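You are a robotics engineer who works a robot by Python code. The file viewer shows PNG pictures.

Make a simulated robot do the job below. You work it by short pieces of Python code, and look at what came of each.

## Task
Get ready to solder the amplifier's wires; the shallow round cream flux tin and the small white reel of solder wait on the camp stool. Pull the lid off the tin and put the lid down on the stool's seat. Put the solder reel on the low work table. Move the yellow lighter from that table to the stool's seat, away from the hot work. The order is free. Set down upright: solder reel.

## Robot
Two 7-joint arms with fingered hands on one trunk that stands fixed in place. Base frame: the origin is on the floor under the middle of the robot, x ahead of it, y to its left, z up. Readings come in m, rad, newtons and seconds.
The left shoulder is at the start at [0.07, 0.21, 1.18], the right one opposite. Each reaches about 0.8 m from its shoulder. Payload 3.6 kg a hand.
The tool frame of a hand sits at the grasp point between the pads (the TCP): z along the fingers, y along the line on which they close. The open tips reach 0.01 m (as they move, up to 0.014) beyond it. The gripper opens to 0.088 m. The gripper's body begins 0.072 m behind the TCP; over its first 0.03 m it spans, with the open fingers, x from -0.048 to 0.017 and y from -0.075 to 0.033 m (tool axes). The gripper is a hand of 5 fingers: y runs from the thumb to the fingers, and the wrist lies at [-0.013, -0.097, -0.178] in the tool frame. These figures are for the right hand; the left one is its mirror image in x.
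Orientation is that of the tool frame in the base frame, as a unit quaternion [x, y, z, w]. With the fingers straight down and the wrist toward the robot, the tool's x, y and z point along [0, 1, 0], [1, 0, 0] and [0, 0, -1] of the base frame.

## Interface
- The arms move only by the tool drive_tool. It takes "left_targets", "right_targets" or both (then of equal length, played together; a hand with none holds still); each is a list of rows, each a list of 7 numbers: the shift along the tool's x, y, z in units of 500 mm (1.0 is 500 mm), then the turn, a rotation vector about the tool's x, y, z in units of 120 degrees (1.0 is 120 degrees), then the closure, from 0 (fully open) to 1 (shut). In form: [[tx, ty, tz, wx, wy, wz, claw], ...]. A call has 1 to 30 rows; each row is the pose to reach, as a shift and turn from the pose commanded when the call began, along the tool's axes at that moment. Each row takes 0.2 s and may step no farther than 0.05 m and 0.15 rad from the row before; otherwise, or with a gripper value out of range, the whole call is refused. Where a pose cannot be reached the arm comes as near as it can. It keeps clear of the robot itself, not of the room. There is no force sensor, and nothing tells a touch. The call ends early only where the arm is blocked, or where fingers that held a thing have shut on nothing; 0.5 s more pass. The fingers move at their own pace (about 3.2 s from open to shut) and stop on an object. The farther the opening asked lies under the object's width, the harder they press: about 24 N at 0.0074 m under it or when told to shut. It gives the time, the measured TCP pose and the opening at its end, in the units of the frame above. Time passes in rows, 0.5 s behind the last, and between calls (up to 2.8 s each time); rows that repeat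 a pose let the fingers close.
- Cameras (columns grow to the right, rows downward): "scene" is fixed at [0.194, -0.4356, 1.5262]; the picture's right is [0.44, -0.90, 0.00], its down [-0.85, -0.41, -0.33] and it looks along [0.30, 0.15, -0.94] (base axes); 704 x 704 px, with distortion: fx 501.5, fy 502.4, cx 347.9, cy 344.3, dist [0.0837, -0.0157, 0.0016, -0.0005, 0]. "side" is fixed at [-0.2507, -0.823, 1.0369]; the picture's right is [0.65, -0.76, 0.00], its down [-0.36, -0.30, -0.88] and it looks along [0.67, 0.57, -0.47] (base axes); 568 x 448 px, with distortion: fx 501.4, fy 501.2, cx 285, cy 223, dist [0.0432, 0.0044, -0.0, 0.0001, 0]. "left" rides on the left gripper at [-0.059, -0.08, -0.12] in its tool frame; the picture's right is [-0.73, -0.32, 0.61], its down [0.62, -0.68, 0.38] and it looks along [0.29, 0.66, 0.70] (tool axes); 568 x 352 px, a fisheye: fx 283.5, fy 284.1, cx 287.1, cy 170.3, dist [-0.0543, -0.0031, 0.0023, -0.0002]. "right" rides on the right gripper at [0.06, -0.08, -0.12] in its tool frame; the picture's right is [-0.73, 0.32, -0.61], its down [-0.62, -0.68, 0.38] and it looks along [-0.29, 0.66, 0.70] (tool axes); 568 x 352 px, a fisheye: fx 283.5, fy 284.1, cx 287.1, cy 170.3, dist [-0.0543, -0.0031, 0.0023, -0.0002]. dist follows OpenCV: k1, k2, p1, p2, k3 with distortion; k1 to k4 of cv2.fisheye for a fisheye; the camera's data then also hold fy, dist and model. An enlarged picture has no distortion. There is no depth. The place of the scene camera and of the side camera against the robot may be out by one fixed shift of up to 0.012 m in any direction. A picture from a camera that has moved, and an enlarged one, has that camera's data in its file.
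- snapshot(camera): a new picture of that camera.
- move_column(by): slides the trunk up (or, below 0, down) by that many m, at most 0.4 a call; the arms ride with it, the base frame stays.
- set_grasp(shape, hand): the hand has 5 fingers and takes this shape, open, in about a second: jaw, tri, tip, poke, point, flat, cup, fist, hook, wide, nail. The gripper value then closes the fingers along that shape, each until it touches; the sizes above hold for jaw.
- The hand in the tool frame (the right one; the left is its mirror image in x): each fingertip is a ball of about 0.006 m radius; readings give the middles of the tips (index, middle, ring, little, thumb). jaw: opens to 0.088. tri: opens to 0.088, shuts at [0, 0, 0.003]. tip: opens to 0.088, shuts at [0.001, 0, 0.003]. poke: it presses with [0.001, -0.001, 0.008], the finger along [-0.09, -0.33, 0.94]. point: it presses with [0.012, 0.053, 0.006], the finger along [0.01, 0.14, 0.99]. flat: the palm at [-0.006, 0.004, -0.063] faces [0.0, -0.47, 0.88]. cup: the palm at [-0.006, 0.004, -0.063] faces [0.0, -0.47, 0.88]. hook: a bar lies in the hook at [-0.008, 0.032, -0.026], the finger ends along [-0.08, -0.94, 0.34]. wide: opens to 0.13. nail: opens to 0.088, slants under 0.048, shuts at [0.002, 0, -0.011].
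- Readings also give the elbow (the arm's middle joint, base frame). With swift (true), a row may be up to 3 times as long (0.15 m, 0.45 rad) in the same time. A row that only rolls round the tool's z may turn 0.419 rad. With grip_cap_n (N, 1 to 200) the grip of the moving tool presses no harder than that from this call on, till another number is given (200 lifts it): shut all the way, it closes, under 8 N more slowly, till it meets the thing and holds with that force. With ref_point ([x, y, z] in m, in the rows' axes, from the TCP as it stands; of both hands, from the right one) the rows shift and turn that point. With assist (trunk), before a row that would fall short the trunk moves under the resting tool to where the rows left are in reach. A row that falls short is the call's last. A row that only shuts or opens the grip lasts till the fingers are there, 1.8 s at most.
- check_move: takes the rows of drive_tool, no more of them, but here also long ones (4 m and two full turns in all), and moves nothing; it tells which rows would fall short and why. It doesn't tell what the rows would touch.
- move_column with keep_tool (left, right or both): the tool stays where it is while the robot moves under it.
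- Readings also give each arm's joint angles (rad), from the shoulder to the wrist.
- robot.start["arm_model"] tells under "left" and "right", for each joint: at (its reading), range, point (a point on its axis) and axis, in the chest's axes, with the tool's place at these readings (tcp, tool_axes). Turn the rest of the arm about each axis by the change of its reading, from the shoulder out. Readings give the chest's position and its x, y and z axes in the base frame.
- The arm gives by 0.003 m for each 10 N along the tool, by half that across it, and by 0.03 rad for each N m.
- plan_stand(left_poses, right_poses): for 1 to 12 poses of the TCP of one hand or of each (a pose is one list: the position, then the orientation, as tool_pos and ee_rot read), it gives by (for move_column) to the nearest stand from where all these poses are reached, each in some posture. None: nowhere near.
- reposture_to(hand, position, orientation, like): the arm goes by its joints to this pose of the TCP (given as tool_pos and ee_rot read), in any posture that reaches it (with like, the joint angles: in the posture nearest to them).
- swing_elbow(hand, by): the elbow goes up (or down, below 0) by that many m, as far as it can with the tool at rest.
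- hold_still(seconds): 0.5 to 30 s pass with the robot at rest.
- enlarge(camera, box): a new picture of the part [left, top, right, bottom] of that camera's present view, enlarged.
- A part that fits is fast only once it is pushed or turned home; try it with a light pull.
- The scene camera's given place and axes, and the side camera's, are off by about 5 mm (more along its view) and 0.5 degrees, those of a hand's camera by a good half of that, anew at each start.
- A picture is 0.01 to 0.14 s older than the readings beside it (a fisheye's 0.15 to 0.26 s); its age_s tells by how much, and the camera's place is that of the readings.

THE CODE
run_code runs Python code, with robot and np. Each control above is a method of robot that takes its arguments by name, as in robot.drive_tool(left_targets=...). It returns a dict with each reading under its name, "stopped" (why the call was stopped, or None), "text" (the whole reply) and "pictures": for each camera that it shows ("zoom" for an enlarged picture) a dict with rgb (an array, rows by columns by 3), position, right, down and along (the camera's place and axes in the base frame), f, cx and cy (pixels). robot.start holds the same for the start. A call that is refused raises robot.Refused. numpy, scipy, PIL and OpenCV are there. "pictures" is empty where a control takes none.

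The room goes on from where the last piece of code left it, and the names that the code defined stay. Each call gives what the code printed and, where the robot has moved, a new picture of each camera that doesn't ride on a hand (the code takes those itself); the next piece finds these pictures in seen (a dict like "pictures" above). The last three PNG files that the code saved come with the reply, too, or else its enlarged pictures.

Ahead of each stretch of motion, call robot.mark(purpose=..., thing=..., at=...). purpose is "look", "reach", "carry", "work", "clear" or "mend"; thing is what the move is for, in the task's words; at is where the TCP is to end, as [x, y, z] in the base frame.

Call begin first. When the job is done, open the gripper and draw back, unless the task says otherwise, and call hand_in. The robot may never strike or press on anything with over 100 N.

Request:
begin()

```text
The code runs in /workdir/runs/start0.
clock: 0.0
left_tool_pos: [0.4556, 0.0072, 0.7887]
left_ee_rot: [0.707, 0.707, 0.0, -0.001]
left_opening: 0.0879
left_shape: jaw
left_fingertips: [[-0.0051, 0.0485, 0.002], [0.0087, 0.0498, 0.0024], [0.0228, 0.0505, 0.0001], [0.036, 0.0475, -0.0155], [0.0001, -0.0497, 0.0014]]
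left_joint angles: [0.079, -0.103, -0.546, 1.854, -0.367, -1.407, 0.494]
left_elbow: [0.1216, 0.1641, 0.879]
right_tool_pos: [0.3412, -0.2937, 0.7491]
right_ee_rot: [0.707, 0.708, 0.0, -0.001]
right_opening: 0.0878
right_shape: jaw
right_fingertips: [[0.0048, 0.0488, 0.0016], [-0.009, 0.0501, 0.0032], [-0.0236, 0.0499, -0.0001], [-0.0364, 0.0481, -0.0156], [0.0003, -0.0498, 0.001]]
right_joint angles: [-0.546, 0.674, -0.012, 2.208, 0.272, -0.956, 0.48]
right_elbow: [-0.0303, -0.3998, 0.9619]
trunk travel left (down, up): [-0.716, 0.224]
chest position: [0.0019, -0.0016, 1.1801]
chest axes: [[1.0, 0.0002, -0.0011], [-0.0002, 1.0, 0.0012], [0.0011, -0.0012, 1.0]]
at 0 s; pictures: scene, side
```

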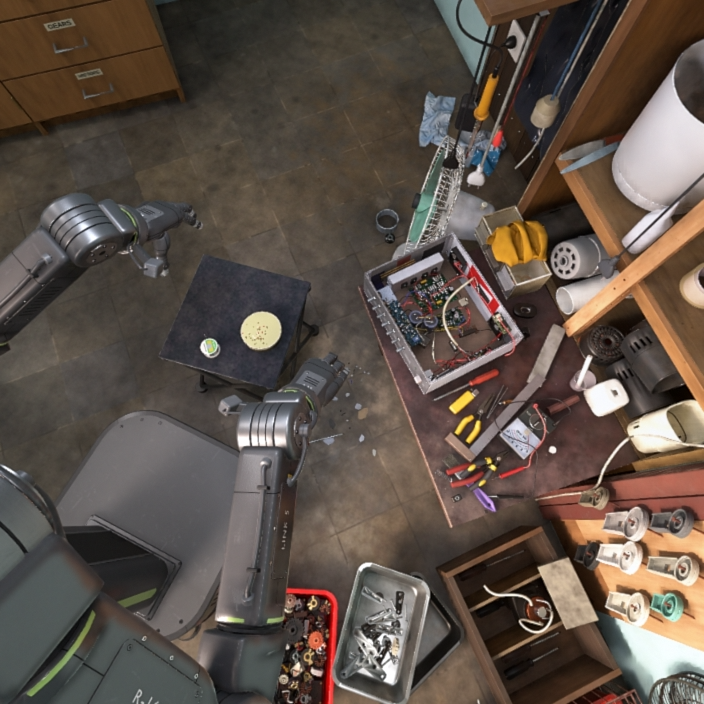

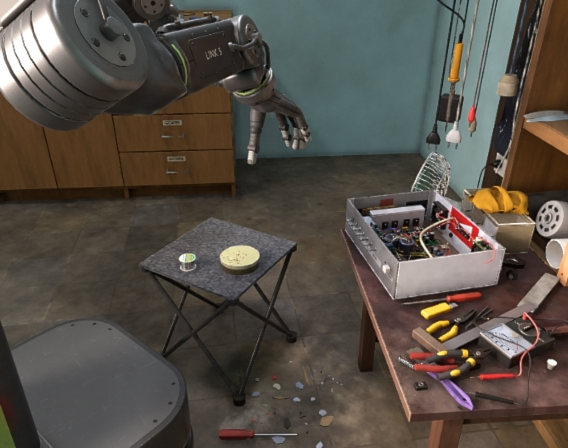

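```python
from PIL import Image
import cv2, json
print(robot.start.keys())
print(robot.start['arm_model'])
for k,v in robot.start['pictures'].items():
    print(k,{a:b for a,b in v.items() if a!='rgb'})
z1=robot.enlarge(camera='scene',box=[150,240,330,420])['pictures']['zoom']
z2=robot.enlarge(camera='side',box=[130,190,310,332])['pictures']['zoom']
z3=robot.enlarge(camera='scene',box=[400,330,600,530])['pictures']['zoom']
for i,z in enumerate([z1,z2,z3]):
    Image.fromarray(z['rgb']).save(f'z{i}.png'); print({a:b for a,b in z.items() if a!='rgb'}, z['rgb'].shape)
```

```text
dict_keys(['stopped', 'text', 'clock', 'left_tool_pos', 'left_ee_rot', 'left_opening', 'left_shape', 'left_fingertips', 'left_joint angles', 'left_elbow', 'right_tool_pos', 'right_ee_rot', 'right_opening', 'right_shape', 'right_fingertips', 'right_joint angles', 'right_elbow', 'trunk travel left (down, up)', 'chest position', 'chest axes', 'pictures', 'arm_model'])
{'left': {'at': [0.07837, -0.1035, -0.54716, 1.85284, -0.36704, -1.40621, 0.4948], 'range': [[-1.15192, 2.96706], [-0.40143, 2.56563], [-2.56563, 2.56563], [0.03491, 2.51327], [-2.86234, 2.86234], [-1.41372, 1.41372], [-3.00197, 3.00197]], 'point': [[0.0687, 0.1438, 0.0], [0.0687, 0.2117, 0.0], [0.076, 0.2021, -0.0913], [0.1176, 0.1646, -0.3006], [0.2004, 0.1139, -0.2907], [0.3572, 0.0213, -0.2129], [0.3904, 0.0212, -0.2567]], 'axis': [[0.0, -1.0, 0.0012], [0.9968, 0.0001, 0.0794], [-0.079, 0.1046, 0.9914], [-0.5256, -0.8494, 0.0477], [-0.7916, 0.4677, -0.3931], [-0.3787, -0.8805, -0.285], [-0.6027, 0.001, 0.7979]], 'slides': [False, False, False, False, False, False, False], 'tcp': [0.4543, 0.0084, -0.3905], 'tool_axes': [[-0.0001, 1.0, -0.0014], [1.0, 0.0001, 0.0011], [0.0011, -0.0014, -1.0]]}, 'right': {'at': [-0.54629, 0.67352, -0.01152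, 2.20871, 0.27297, -0.95627, 0.48049], 'range': [[-1.15192, 2.96706], [-0.40143, 2.56563], [-2.56563, 2.56563], [0.03491, 2.51327], [-2.86234, 2.86234], [-1.41372, 1.41372], [-3.00197, 3.00197]], 'point': [[0.0687, -0.1409, 0.0004], [0.0687, -0.2088, 0.0005], [0.0314, -0.2663, -0.061], [-0.0309, -0.4002, -0.2196], [0.0606, -0.3794, -0.2465], [0.2438, -0.3044, -0.2513], [0.277, -0.3044, -0.2952]], 'axis': [[0.0, -1.0, 0.0012], [-0.855, 0.0006, 0.5186], [-0.4054, -0.6245, -0.6675], [0.3334, -0.781, 0.5282], [0.9252, 0.3787, -0.0241], [0.3699, -0.8859, 0.2799], [0.6026, -0.0005, -0.798]], 'slides': [False, False, False, False, False, False, False], 'tcp': [0.3409, -0.2919, -0.4291], 'tool_axes': [[-0.0011, 1.0, -0.0015], [1.0, 0.0011, 0.001], [0.001, -0.0015, -1.0]]}}
scene {'position': array([ 0.194 , -0.4356,  1.5262]), 'right': array([ 0.4399, -0.8981,  0.    ]), 'down': array([-0.8473, -0.415 , -0.3314]), 'along': array([ 0.2976,  0.1458, -0.9435]), 'f': 501.5, 'cx': 347.9, 'cy': 344.3, 'fy': 502.4, 'dist': array([ 0.0837, -0.0157,  0.0016, -0.0005,  0.    ]), 'model': 'radial', 'age_s': 0.029}
right {'position': array([ 0.2642, -0.2347,  0.8708]), 'right': array([ 0.3262, -0.7252,  0.6064]), 'down': array([-0.681 , -0.6251, -0.3813]), 'along': array([ 0.6555, -0.2887, -0.6978]), 'f': 283.5, 'cx': 287.1, 'cy': 170.3, 'fy': 284.1, 'dist': array([-0.0543, -0.0031,  0.0023, -0.0002]), 'model': 'fisheye', 'age_s': 0.162}
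left {'position': array([ 0.3775, -0.053 ,  0.9082]), 'right': array([-0.3229, -0.7256, -0.6076]), 'down': array([-0.6822,  0.6235, -0.382 ]), 'along': array([ 0.6561,  0.2912, -0.6963]), 'f': 283.5, 'cx': 287.1, 'cy': 170.3, 'fy': 284.1, 'dist': array([-0.0543, -0.0031,  0.0023, -0.0002]), 'model': 'fisheye', 'age_s': 0.214}
side {'position': array([-0.2507, -0.823 ,  1.0369]), 'right': array([ 0.6465, -0.7629,  0.    ]), 'down': array([-0.3585, -0.3038, -0.8827]), 'along': array([ 0.6734,  0.5707, -0.4699]), 'f': 501.4, 'cx': 285.0, 'cy': 223.0, 'fy': 501.2, 'dist': array([ 0.0432,  0.0044, -0.    ,  0.0001,  0.    ]), 'model': 'radial', 'age_s': 0.022}
{'position': array([ 0.194 , -0.4356,  1.5262]), 'right': array([ 0.4399, -0.8981,  0.    ]), 'down': array([-0.8473, -0.415 , -0.3314]), 'along': array([ 0.2976,  0.1458, -0.9435]), 'f': 1970.2, 'cx': 770.8, 'cy': 407.8, 'age_s': 0.029} (704, 704, 3)
{'position': array([-0.2507, -0.823 ,  1.0369]), 'right': array([ 0.6465, -0.7629,  0.    ]), 'down': array([-0.3585, -0.3038, -0.8827]), 'along': array([ 0.6734,  0.5707, -0.4699]), 'f': 1579.7, 'cx': 487.6, 'cy': 103.8, 'age_s': 0.022} (447, 568, 3)
{'position': array([ 0.194 , -0.4356,  1.5262]), 'right': array([ 0.4399, -0.8981,  0.    ]), 'down': array([-0.8473, -0.415 , -0.3314]), 'along': array([ 0.2976,  0.1458, -0.9435]), 'f': 1790.3, 'cx': -181.8, 'cy': 50.9, 'age_s': 0.029} (704, 704, 3)
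at 0 s; pictures: z0.png, z1.png, z2.png
```

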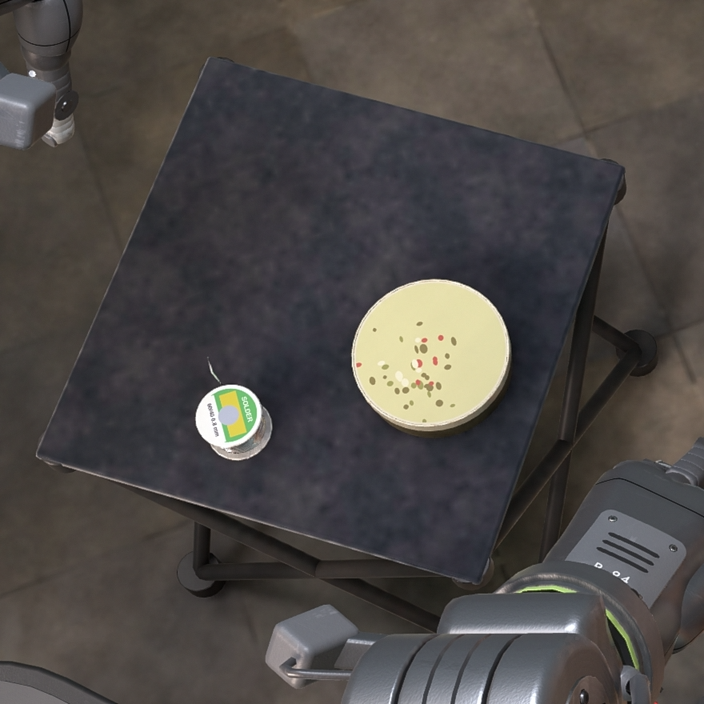

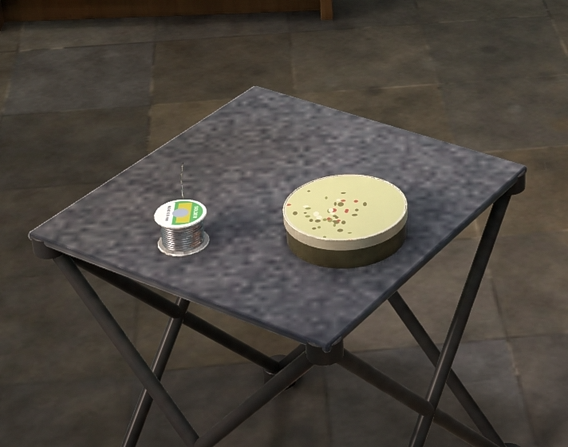

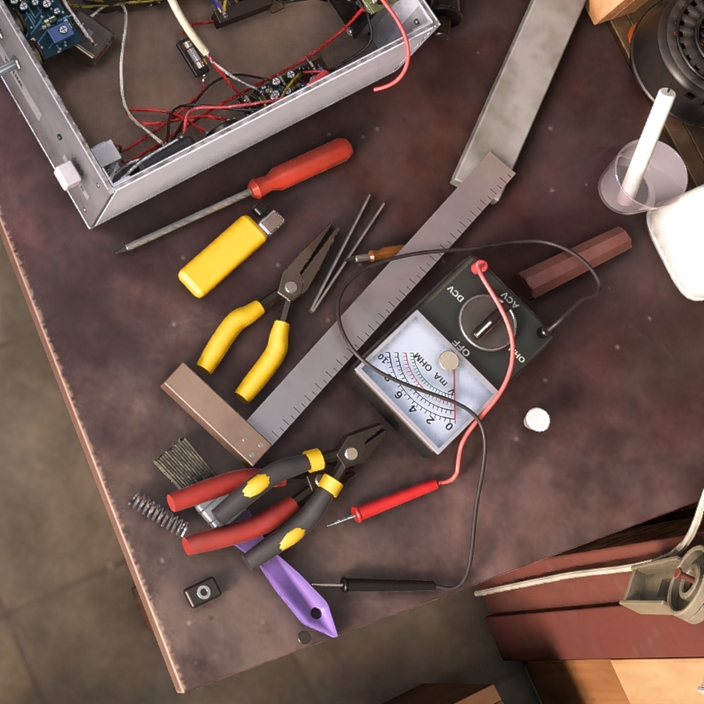

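```python
def enl(cam,box,name):
    z=robot.enlarge(camera=cam,box=box)['pictures']['zoom']; Image.fromarray(z['rgb']).save(name); return z
z4=enl('side',[170,222,270,301],'a.png')
z5=enl('side',[385,265,515,367],'b.png')
z6=enl('scene',[410,345,520,455],'c.png')
```

```text
at 0 s; pictures: a.png, b.png, c.png
```

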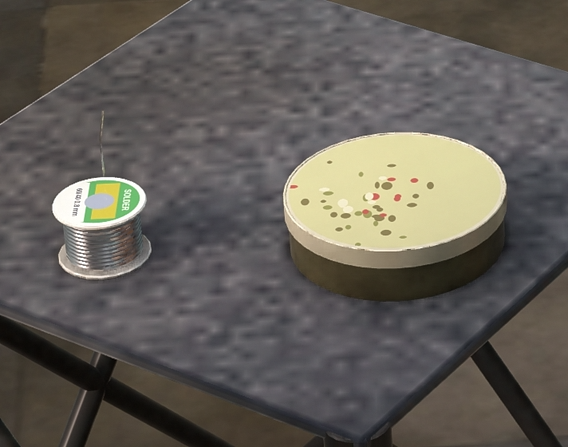

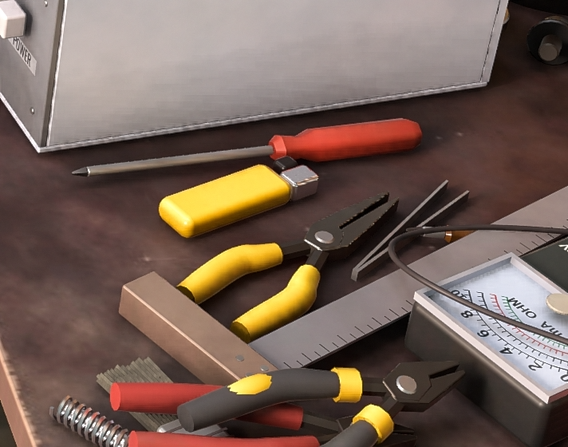

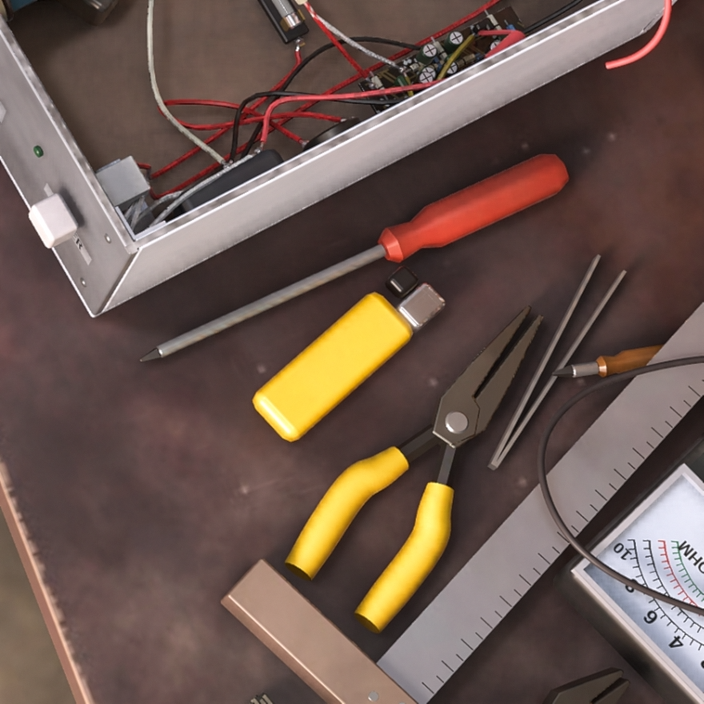

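```python
from scipy.spatial.transform import Rotation as R
from scipy.optimize import least_squares
np.set_printoptions(precision=4,suppress=True,linewidth=150)
def KD(c):
    K=np.array([[c['f'],0,c['cx']],[0,c.get('fy',c['f']),c['cy']],[0,0,1.]])
    return K,c.get('dist',None),c.get('model',None)
def ray(c,uv):
    K,D,m=KD(c); p=np.array(uv,float).reshape(1,1,2)
    if m=='fisheye': n=cv2.fisheye.undistortPoints(p,K,np.array(D,float)).ravel()
    elif m=='radial': n=cv2.undistortPoints(p,K,np.array(D,float)).ravel()
    else: n=np.array([(uv[0]-K[0,2])/K[0,0],(uv[1]-K[1,2])/K[1,1]])
    d=n[0]*np.array(c['right'])+n[1]*np.array(c['down'])+np.array(c['along'])
    return np.array(c['position'],float),d/np.linalg.norm(d)
def proj(c,P):
    K,D,m=KD(c); P=np.atleast_2d(np.array(P,float))
    M=np.array([c['right'],c['down'],c['along']]); X=(P-c['position'])@M.T
    if m=='fisheye': return cv2.fisheye.projectPoints(X.reshape(-1,1,3),np.zeros(3),np.zeros(3),K,np.array(D,float))[0].reshape(-1,2)
    if m=='radial': return cv2.projectPoints(X,np.zeros(3),np.zeros(3),K,np.array(D,float))[0].reshape(-1,2)
    return np.c_[X[:,0]/X[:,2]*K[0,0]+K[0,2],X[:,1]/X[:,2]*K[1,1]+K[1,2]]
def tri(*obs):
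    A=np.zeros((3,3));b=np.zeros(3);rs=[ray(c,uv) for c,uv in obs]
    for o,d in rs:
        M=np.eye(3)-np.outer(d,d);A+=M;b+=M@o
    P=np.linalg.solve(A,b)
    return P,[round(float(np.linalg.norm(np.cross(P-o,d))),4) for o,d in rs]
def onz(c,uv,z):
    o,d=ray(c,uv); return o+d*(z-o[2])/d[2]
print('stool')
for a,b in [((208,58),(254,86)),((624,165),(526,166)),((481,584),(327,347)),((37,456),(29,234))]:
    print(tri((z1,a),(z2,b)))
print('tin',tri((z1,(431,353)),(z4,(395,191))), tri((z1,(358.5,365)),(z4,(293,187))), tri((z1,(441,338)),(z4,(414,181))))
print('reel',tri((z1,(228,415)),(z4,(99,201))))
print('wire tip',tri((z1,(208,357)),(z4,(103,111))))
print('screwdriver tip',tri((z6,(141,360)),(z5,(72,173))))
print('amp corner',tri((z6,(94,316)),(z5,(39,152))))
print('pliers pivot',tri((z6,(457,421)),(z5,(324,237))))
print('square corners',tri((z6,(262,560)),(z5,(154,272))),tri((z6,(222,602)),(z5,(123,286))))
print('tweezer',tri((z6,(598,256)),(z5,(447,181))),tri((z6,(625,271)),(z5,(468,191))))
print('lighter metal',tri((z6,(423,305)),(z5,(301,174))))
```

```text
stool
(array([0.6202, 0.1998, 0.3501]), [0.0035, 0.0035])
(array([ 0.6735, -0.0883,  0.3479]), [0.0038, 0.0038])
(array([ 0.3816, -0.1407,  0.3465]), [0.0041, 0.0041])
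(array([0.3315, 0.1496, 0.3467]), [0.0035, 0.0035])
tin (array([ 0.4938, -0.0483,  0.375 ]), [0.0035, 0.0035]) (array([ 0.4669, -0.0116,  0.3751]), [0.0036, 0.0036]) (array([ 0.5053, -0.0489,  0.3751]), [0.0036, 0.0036])
reel (array([0.4026, 0.0437, 0.376 ]), [0.0034, 0.0034])
wire tip (array([0.4238, 0.0621, 0.4053]), [0.0035, 0.0035])
screwdriver tip (array([ 0.4969, -0.4884,  0.4399]), [0.0036, 0.0036])
amp corner (array([ 0.5048, -0.4679,  0.4371]), [0.0037, 0.0037])
pliers pivot (array([ 0.5242, -0.5927,  0.4418]), [0.0037, 0.0037])
square corners (array([ 0.4501, -0.5508,  0.4473]), [0.0035, 0.0035]) (array([ 0.4317, -0.545 ,  0.4485]), [0.0024, 0.0024])
tweezer (array([ 0.6014, -0.6164,  0.438 ]), [0.0034, 0.0034]) (array([ 0.6002, -0.6264,  0.4382]), [0.0037, 0.0037])
lighter metal (array([ 0.5563, -0.5676,  0.4439]), [0.0034, 0.0034])
at 0 s; pictures: none, as the robot has not moved
```

```python
L0=robot.snapshot(camera='left')['pictures']['left']; R0=robot.snapshot(camera='right')['pictures']['right']
def sv(c,name,s=2):
    im=Image.fromarray(c['rgb']); im.resize((im.width*s,im.height*s),Image.LANCZOS).save(name)
sv(L0,'a.png');sv(R0,'b.png')
z7=enl('side',[215,60,335,175],'c.png')
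```

```text
at 0 s; pictures: a.png, b.png, c.png
```

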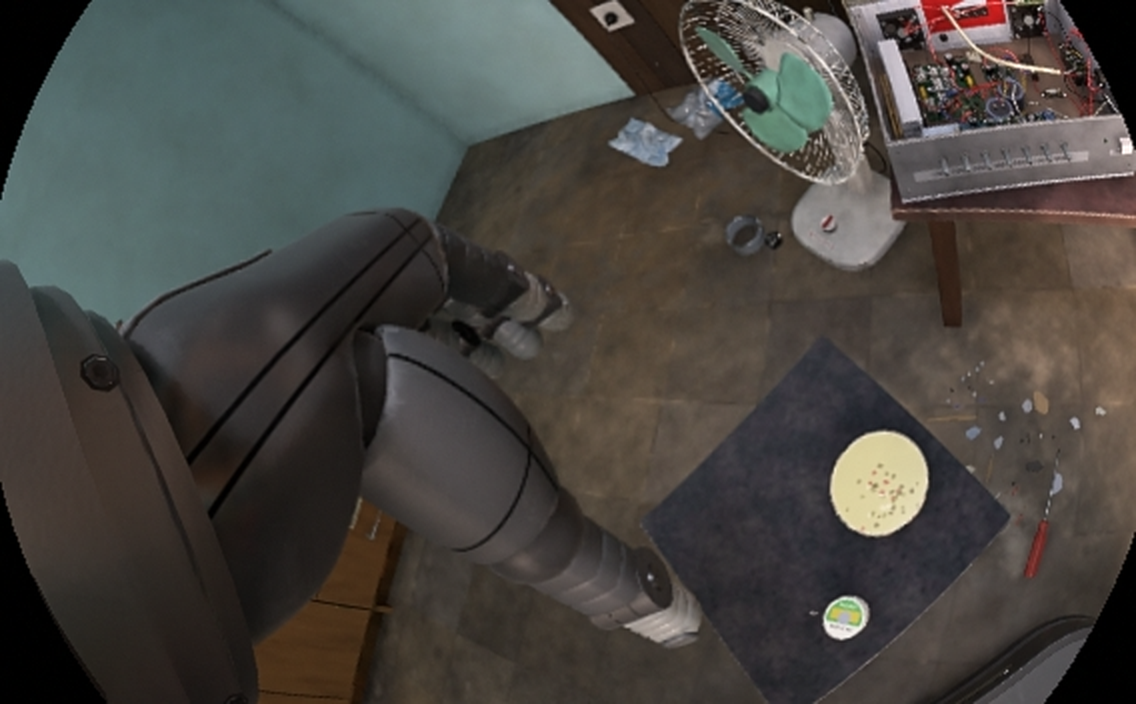

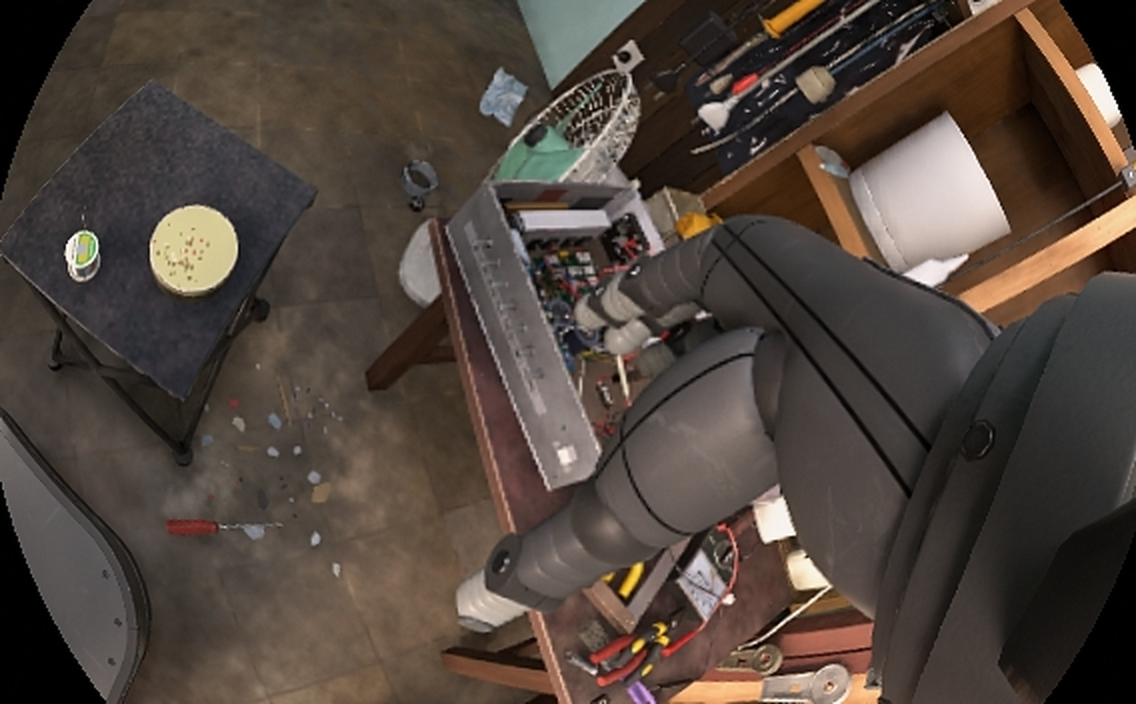

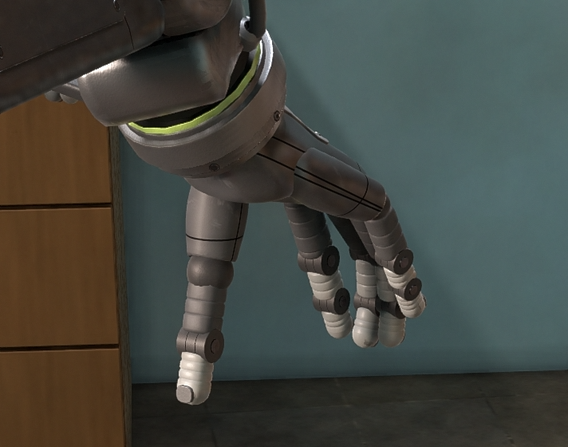

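```python
zl=enl('left',[310,160,530,352],'a.png'); zr=enl('right',[0,30,190,210],'b.png')
z8=enl('scene',[185,285,295,395],'c.png')
for z in (zl,zr): print({a:b for a,b in z.items() if a!='rgb'}, z['rgb'].shape)
```

```text
{'position': array([ 0.3775, -0.053 ,  0.9082]), 'right': array([-0.3229, -0.7256, -0.6076]), 'down': array([-0.6822,  0.6235, -0.382 ]), 'along': array([ 0.6561,  0.2912, -0.6963]), 'f': 258.4, 'cx': 13.6, 'cy': 13.6, 'age_s': 0.214} (568, 568, 3)
{'position': array([ 0.2642, -0.2347,  0.8708]), 'right': array([ 0.3262, -0.7252,  0.6064]), 'down': array([-0.681 , -0.6251, -0.3813]), 'along': array([ 0.6555, -0.2887, -0.6978]), 'f': 235.7, 'cx': 505.3, 'cy': 505.3, 'age_s': 0.162} (568, 568, 3)
at 0 s; pictures: a.png, b.png, c.png
```

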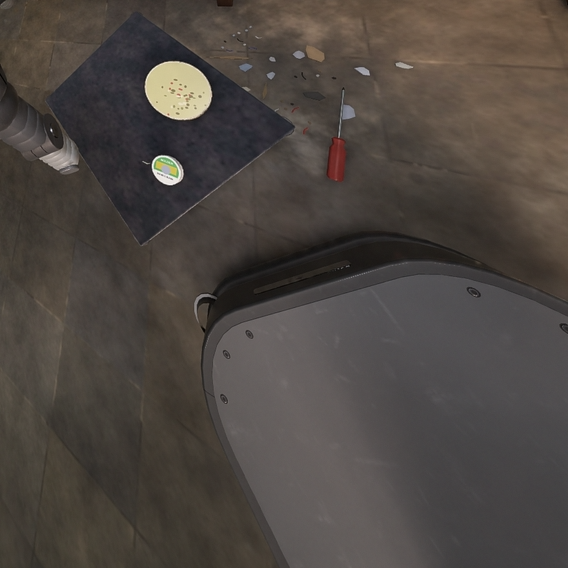

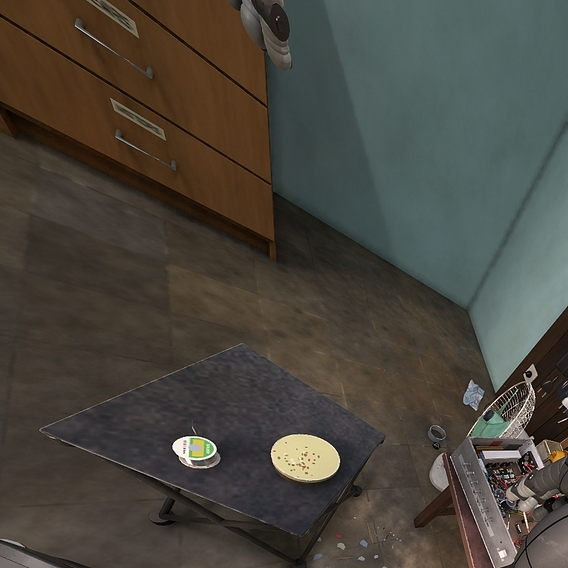

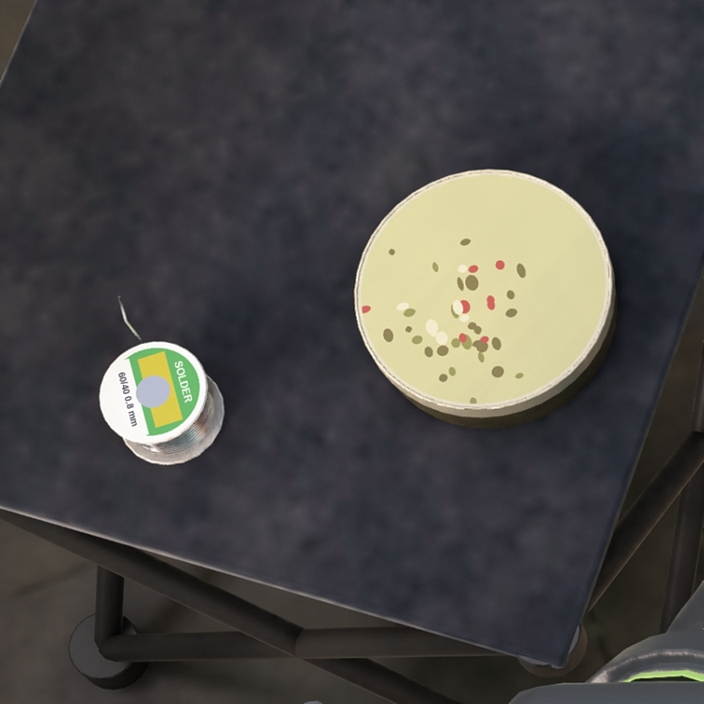

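```python
st=robot.start
def pose(s,h): return np.array(s[h+'_tool_pos']),R.from_quat(s[h+'_ee_rot'])
def tips(s,h):
    p,r=pose(s,h); return p+r.apply(np.array(s[h+'_fingertips']))
def overlay(c,P,name,s=1,col=(255,0,0),rad=None):
    im=np.ascontiguousarray(np.array(Image.fromarray(c['rgb']).resize((int(c['rgb'].shape[1]*s),int(c['rgb'].shape[0]*s)),Image.LANCZOS)))
    P=np.atleast_2d(P)
    for p,(u,v) in zip(P,proj(c,P)):
        q=(int(round((u+.5)*s-.5)),int(round((v+.5)*s-.5)))
        cv2.circle(im,q,1,col,-1)
        if rad: cv2.circle(im,q,int(rad*c['f']*s/np.dot(p-c['position'],c['along'])),col,1)
    Image.fromarray(im).save(name)
overlay(z7,tips(st,'right'),'a.png',2,rad=0.006)
z9=enl('scene',[120,185,220,285],'b.png'); overlay(z9,tips(st,'left'),'b.png',1.5,rad=0.006)
overlay(L0,tips(st,'left'),'c.png',2,rad=0.006)
print(proj(z7,tips(st,'right')),proj(z9,tips(st,'left')))
```

```text
[[337.9113 327.483 ]
 [363.7398 336.9253]
 [389.443  337.13  ]
 [410.8393 310.2583]
 [192.3984 389.07  ]] [[525.5875 285.9793]
 [479.7481 260.7206]
 [428.3515 230.7167]
 [353.6147 181.845 ]
 [280.2817 606.4546]]
at 0 s; pictures: a.png, b.png, c.png
```

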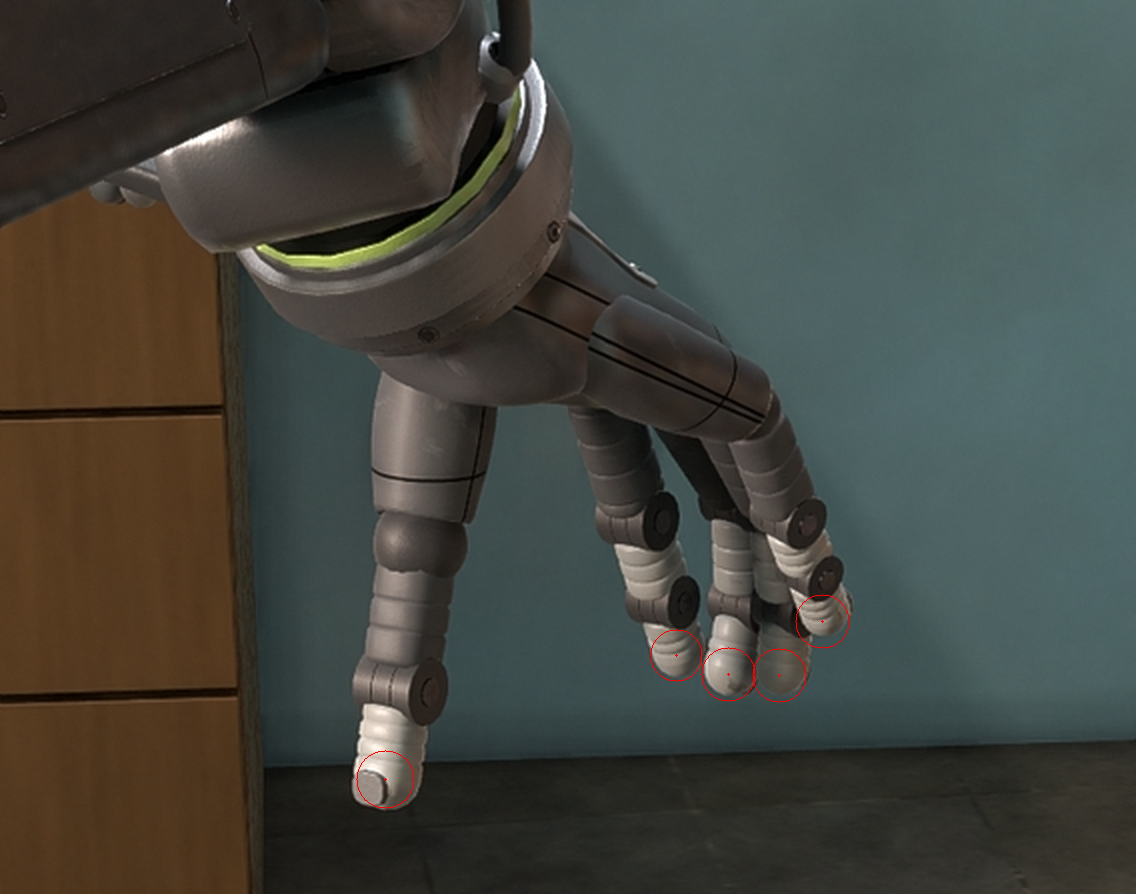

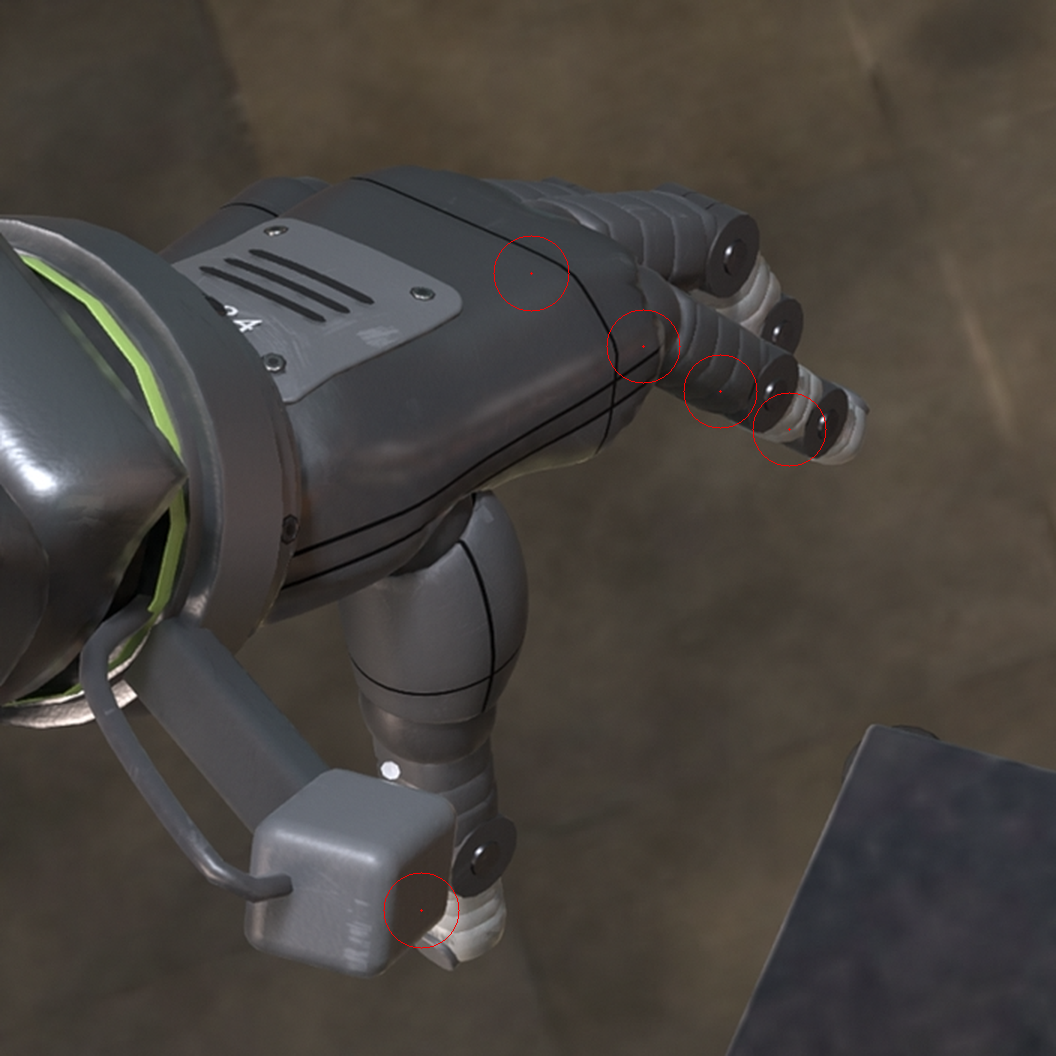

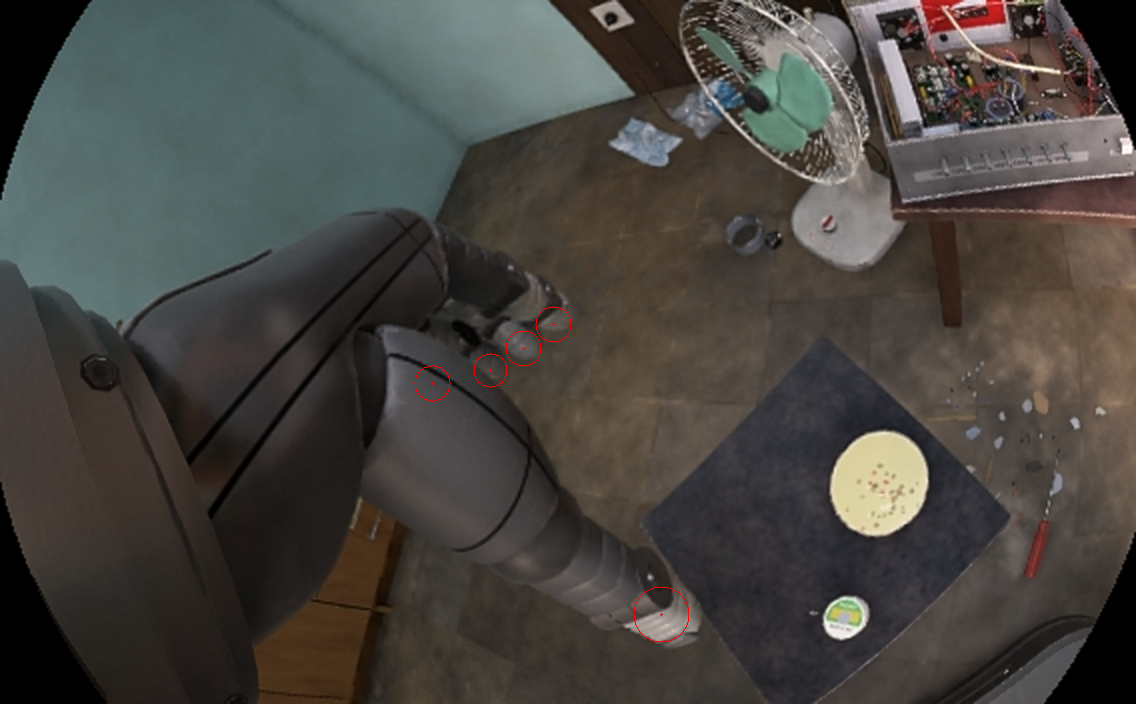

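```python
names=['scene','side','left','right']
corr={n:np.zeros(6) for n in names}
def fix(c,n,x=None):
    x=corr[n] if x is None else x
    M=np.array([c['right'],c['down'],c['along']]).T
    M2=M@R.from_rotvec(x[3:]).as_matrix()
    d=dict(c); d['position']=np.array(c['position'])+M@x[:3]; d['right'],d['down'],d['along']=M2.T
    return d
h2=lambda u,v:(u/2-.25,v/2-.25)
OBS={
'A':[('scene',z1,(208,58)),('side',z2,(254,86)),('left',zl,(46,98)),('right',zr,(243,343))],
'B':[('scene',z1,(624,165)),('side',z2,(526,166)),('left',zl,(136,12)),('right',zr,(385,435))],
'C':[('scene',z1,(481,584)),('side',z2,(327,347)),('left',zl,(294,128)),('right',zr,(300,537))],
'D':[('scene',z1,(37,456)),('side',z2,(29,234)),('left',zl,(141,244)),('right',zr,(39,430))],
'tin':[('scene',z8,(483,288)),('side',z4,(395,190)),('left',L0,h2(879,483)),('right',R0,h2(194,248))],
'red':[('scene',z8,(366,309)),('side',z4,(293,187))],
'red2':[('scene',z8,(500,265)),('side',z4,(414,181))],
'reel':[('scene',z8,(152,392)),('side',z4,(99,201)),('left',zl,(167,169)),('right',zr,(194,447.5))],
'amp':[('scene',z6,(94,316)),('side',z5,(39,152)),('right',R0,h2(549,489))],
'sd':[('scene',z6,(141,360)),('side',z5,(72,173))],
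'piv':[('scene',z6,(457,421)),('side',z5,(324,237))],
'tw':[('scene',z6,(598,256)),('side',z5,(447,181))],
'sq':[('scene',z6,(262,560)),('side',z5,(154,272))],
}
tr,tl=tips(st,'right'),tips(st,'left')
KN=[('side',z7,(338,326),tr[0]),('side',z7,(364.5,335),tr[1]),('side',z7,(193,389),tr[4]),('scene',z9,(553,286),tl[0]),('scene',z9,(309,610),tl[4]),
('left',L0,h2(521,342),tl[1]),('right',R0,h2(620,339),tr[1])]
def BA():
    keys=list(OBS); P0=[tri(*[(fix(c,n),uv) for n,c,uv in OBS[k]])[0] for k in keys]
    def res(x,show=False):
        cx={n:x[6*i:6*i+6] for i,n in enumerate(names)}; r=[]
        for n in names:
            s=(0.007,0.007) if n in('scene','side') else (0.0025,0.004)
            r+=list(cx[n][:3]/s[0])+list(cx[n][3:]/s[1])
        for j,k in enumerate(keys):
            P=x[24+3*j:27+3*j]; e=[]
            for n,c,uv in OBS[k]:
                o,d=ray(fix(c,n,cx[n]),uv); v=np.cross(P-o,d); r+=list(v/0.0007); e.append(round(np.linalg.norm(v)*1000,1))
            if show: print(k,P,e)
        for n,c,uv,P in KN:
            o,d=ray(fix(c,n,cx[n]),uv); v=np.cross(P-o,d); r+=list(v/0.001)
            if show: print('known',n,round(np.linalg.norm(v)*1000,1))
        return np.array(r)
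    s=least_squares(res,np.r_[np.concatenate([corr[n] for n in names]),np.ravel(P0)],x_scale=0.001,loss='soft_l1',f_scale=2)
    res(s.x,True)
    for i,n in enumerate(names): corr[n]=s.x[6*i:6*i+6]; print(n,corr[n])
    return {k:s.x[24+3*j:27+3*j] for j,k in enumerate(keys)}
PT=BA()
```

```text
A [0.6187 0.202  0.35  ] [np.float64(1.3), np.float64(0.5), np.float64(2.0), np.float64(0.2)]
B [ 0.6708 -0.0828  0.3431] [np.float64(0.7), np.float64(1.2), np.float64(1.0), np.float64(0.7)]
C [ 0.3793 -0.1333  0.3446] [np.float64(1.6), np.float64(0.5), np.float64(0.6), np.float64(1.4)]
D [0.3301 0.153  0.3496] [np.float64(0.3), np.float64(0.4), np.float64(0.4), np.float64(0.4)]
tin [ 0.4923 -0.0428  0.3736] [np.float64(0.5), np.float64(0.3), np.float64(0.4), np.float64(1.0)]
red [ 0.4651 -0.0067  0.3744] [np.float64(0.0), np.float64(0.0)]
red2 [ 0.5033 -0.0437  0.3736] [np.float64(0.2), np.float64(0.2)]
reel [0.3997 0.0465 0.3786] [np.float64(1.1), np.float64(0.5), np.float64(1.2), np.float64(0.5)]
amp [ 0.5025 -0.4615  0.4324] [np.float64(0.6), np.float64(0.4), np.float64(1.0)]
sd [ 0.494  -0.482   0.4352] [np.float64(0.0), np.float64(0.0)]
piv [ 0.5209 -0.5865  0.4361] [np.float64(0.2), np.float64(0.2)]
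tw [ 0.5981 -0.6106  0.4313] [np.float64(0.1), np.float64(0.1)]
sq [ 0.447  -0.5441  0.4427] [np.float64(0.0), np.float64(0.0)]
known side 0.3
known side 0.3
known side 0.2
known scene 0.4
known scene 0.1
known left 1.4
known right 0.3
scene [-0.0083 -0.005   0.0064 -0.0057 -0.0014  0.0045]
side [-0.0029 -0.0038  0.0049 -0.0044  0.0016  0.0111]
left [ 0.0004  0.001  -0.0003 -0.0029 -0.0049 -0.0032]
right [-0.0007  0.0039  0.0015 -0.0018  0.004   0.0005]
at 0 s; pictures: none, as the robot has not moved
```

```python
LEVEL=[['A','B','C','D']]
def BA():
    keys=list(OBS); P0=[tri(*[(fix(c,n),uv) for n,c,uv in OBS[k]])[0] for k in keys]
    def res(x,show=False):
        cx={n:x[6*i:6*i+6] for i,n in enumerate(names)}; r=[]
        for n in names:
            s=(0.007,0.007) if n in('scene','side') else (0.0025,0.004)
            r+=list(cx[n][:3]/s[0])+list(cx[n][3:]/s[1])
        PP={}
        for j,k in enumerate(keys):
            P=x[24+3*j:27+3*j]; e=[]; PP[k]=P
            for n,c,uv in OBS[k]:
                o,d=ray(fix(c,n,cx[n]),uv); v=np.cross(P-o,d); r+=list(v/(0.0015 if k in 'ABCD' else 0.0006)); e.append(round(float(np.linalg.norm(v))*1000,1))
            if show: print(k,P,e)
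        for g in LEVEL:
            zz=np.array([PP[k][2] for k in g]); r+=list((zz-zz.mean())/0.0003)
        e=[]
        for n,c,uv,P in KN:
            o,d=ray(fix(c,n,cx[n]),uv); v=np.cross(P-o,d); r+=list(v/0.001); e.append((n,round(float(np.linalg.norm(v))*1000,1)))
        if show: print(e)
        return np.array(r)
    s=least_squares(res,np.r_[np.concatenate([corr[n] for n in names]),np.ravel(P0)],x_scale=0.001,loss='soft_l1',f_scale=2)
    res(s.x,True)
    for i,n in enumerate(names): corr[n]=s.x[6*i:6*i+6]; print(n,corr[n])
    return {k:s.x[24+3*j:27+3*j] for j,k in enumerate(keys)}
PT=BA()
zt=PT['tin'][2]
c8=fix(z8,'scene'); c4=fix(z4,'side')
print([np.linalg.norm(onz(c8,uv,zt)-PT['tin']) for uv in [(354,295),(613,282),(490,169),(475,409)]])
print([np.linalg.norm(onz(c8,uv,PT['reel'][2])-PT['reel']) for uv in [(99,397),(207,388),(158,341),(148,444)]])
def circ(c,r,z,n=60): 
    t=np.linspace(0,2*np.pi,n,endpoint=False); return np.c_[c[0]+r*np.cos(t),c[1]+r*np.sin(t),np.full(n,z)]
zs=PT['A'][2]
overlay(c4,np.r_[circ(PT['tin'],0.0485,zt),circ(PT['tin'],0.0485,zt-0.009),circ(PT['tin'],0.047,zt-0.026),circ(PT['reel'],0.02,PT['reel'][2],30),circ(PT['reel'],0.02,zt-0.026,30)],'a.png',2)
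```

```text
A [0.6218 0.206  0.3433] [2.3, 1.4, 3.3, 0.6]
B [ 0.6707 -0.0832  0.3433] [1.2, 1.0, 1.3, 1.0]
C [ 0.3794 -0.1339  0.3433] [2.2, 0.6, 1.8, 1.6]
D [0.3304 0.156  0.3433] [0.7, 0.7, 0.2, 0.6]
tin [ 0.4931 -0.0425  0.371 ] [0.3, 0.3, 0.4, 1.0]
red [ 0.4657 -0.0063  0.3716] [0.1, 0.1]
red2 [ 0.5041 -0.0435  0.3712] [0.1, 0.1]
reel [0.4002 0.0476 0.3749] [0.6, 0.5, 0.9, 0.6]
amp [ 0.504  -0.4628  0.4321] [0.4, 0.1, 0.3]
sd [ 0.4957 -0.4835  0.4354] [0.1, 0.1]
piv [ 0.523  -0.5881  0.4368] [0.1, 0.1]
tw [ 0.6003 -0.612   0.4324] [0.2, 0.2]
sq [ 0.4488 -0.5459  0.443 ] [0.0, 0.0]
[('side', 0.3), ('side', 0.1), ('side', 0.1), ('scene', 0.2), ('scene', 0.3), ('left', 1.2), ('right', 0.4)]
scene [-0.0065 -0.0054  0.004  -0.0055 -0.0018  0.0009]
side [-0.0012 -0.0045  0.0019 -0.0057  0.0004  0.0052]
left [ 0.0004  0.0013  0.0005 -0.0011 -0.004  -0.0002]
right [-0.0008  0.0037  0.001  -0.0019  0.0052 -0.0017]
[np.float64(0.04955128907216641), np.float64(0.049369111017763416), np.float64(0.049332966799430784), np.float64(0.048716829710765075)]
[np.float64(0.02016961162915541), np.float64(0.02040790837718801), np.float64(0.021027937076989706), np.float64(0.019987945548450497)]
at 0 s; pictures: a.png
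```

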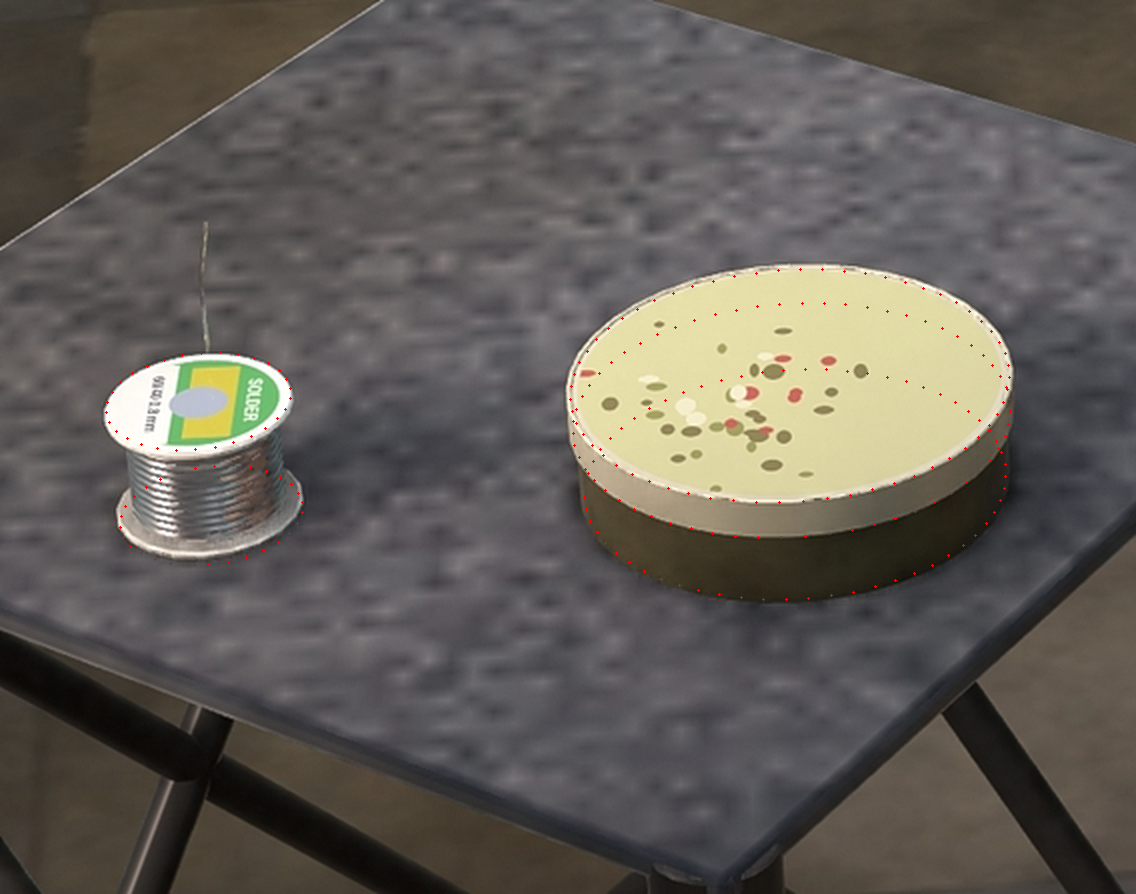

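```python
def ortho(c,x0,x1,y0,y1,z,name,res=0.0005,step=0.05):
    xs=np.arange(x1,x0,-res); ys=np.arange(y1,y0,-res)
    X,Y=np.meshgrid(xs,ys,indexing='ij')
    uv=proj(c,np.c_[X.ravel(),Y.ravel(),np.full(X.size,z)]).astype(np.float32).reshape(X.shape+(2,))
    im=cv2.remap(c['rgb'],uv[...,0],uv[...,1],cv2.INTER_CUBIC); im=np.ascontiguousarray(im)
    for x in np.arange(np.ceil(x0/step)*step,x1,step):
        r=int(round((x1-x)/res)); cv2.line(im,(0,r),(im.shape[1],r),(0,200,200),1); cv2.putText(im,f'{x:.2f}',(2,r-2),0,0.45,(0,255,255),1)
    for y in np.arange(np.ceil(y0/step)*step,y1,step):
        q=int(round((y1-y)/res)); cv2.line(im,(q,0),(q,im.shape[0]),(0,200,200),1); cv2.putText(im,f'{y:.2f}',(q+2,12),0,0.45,(0,255,255),1)
    Image.fromarray(im).save(name)
ortho(fix(z3,'scene'),0.28,0.76,-0.86,-0.38,0.431,'a.png')
ortho(fix(z6,'scene'),0.41,0.61,-0.63,-0.43,0.441,'b.png',res=0.00022,step=0.02)
ortho(fix(z5,'side'),0.41,0.61,-0.63,-0.43,0.441,'c.png',res=0.00022,step=0.02)
print('amp top corner',tri((fix(z6,'scene'),(133,249)),(fix(st['pictures']['side'],'side'),(398,264))))
```

```text
amp top corner (array([ 0.5063, -0.4628,  0.5145]), [0.0002, 0.0002])
at 0 s; pictures: a.png, b.png, c.png
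```

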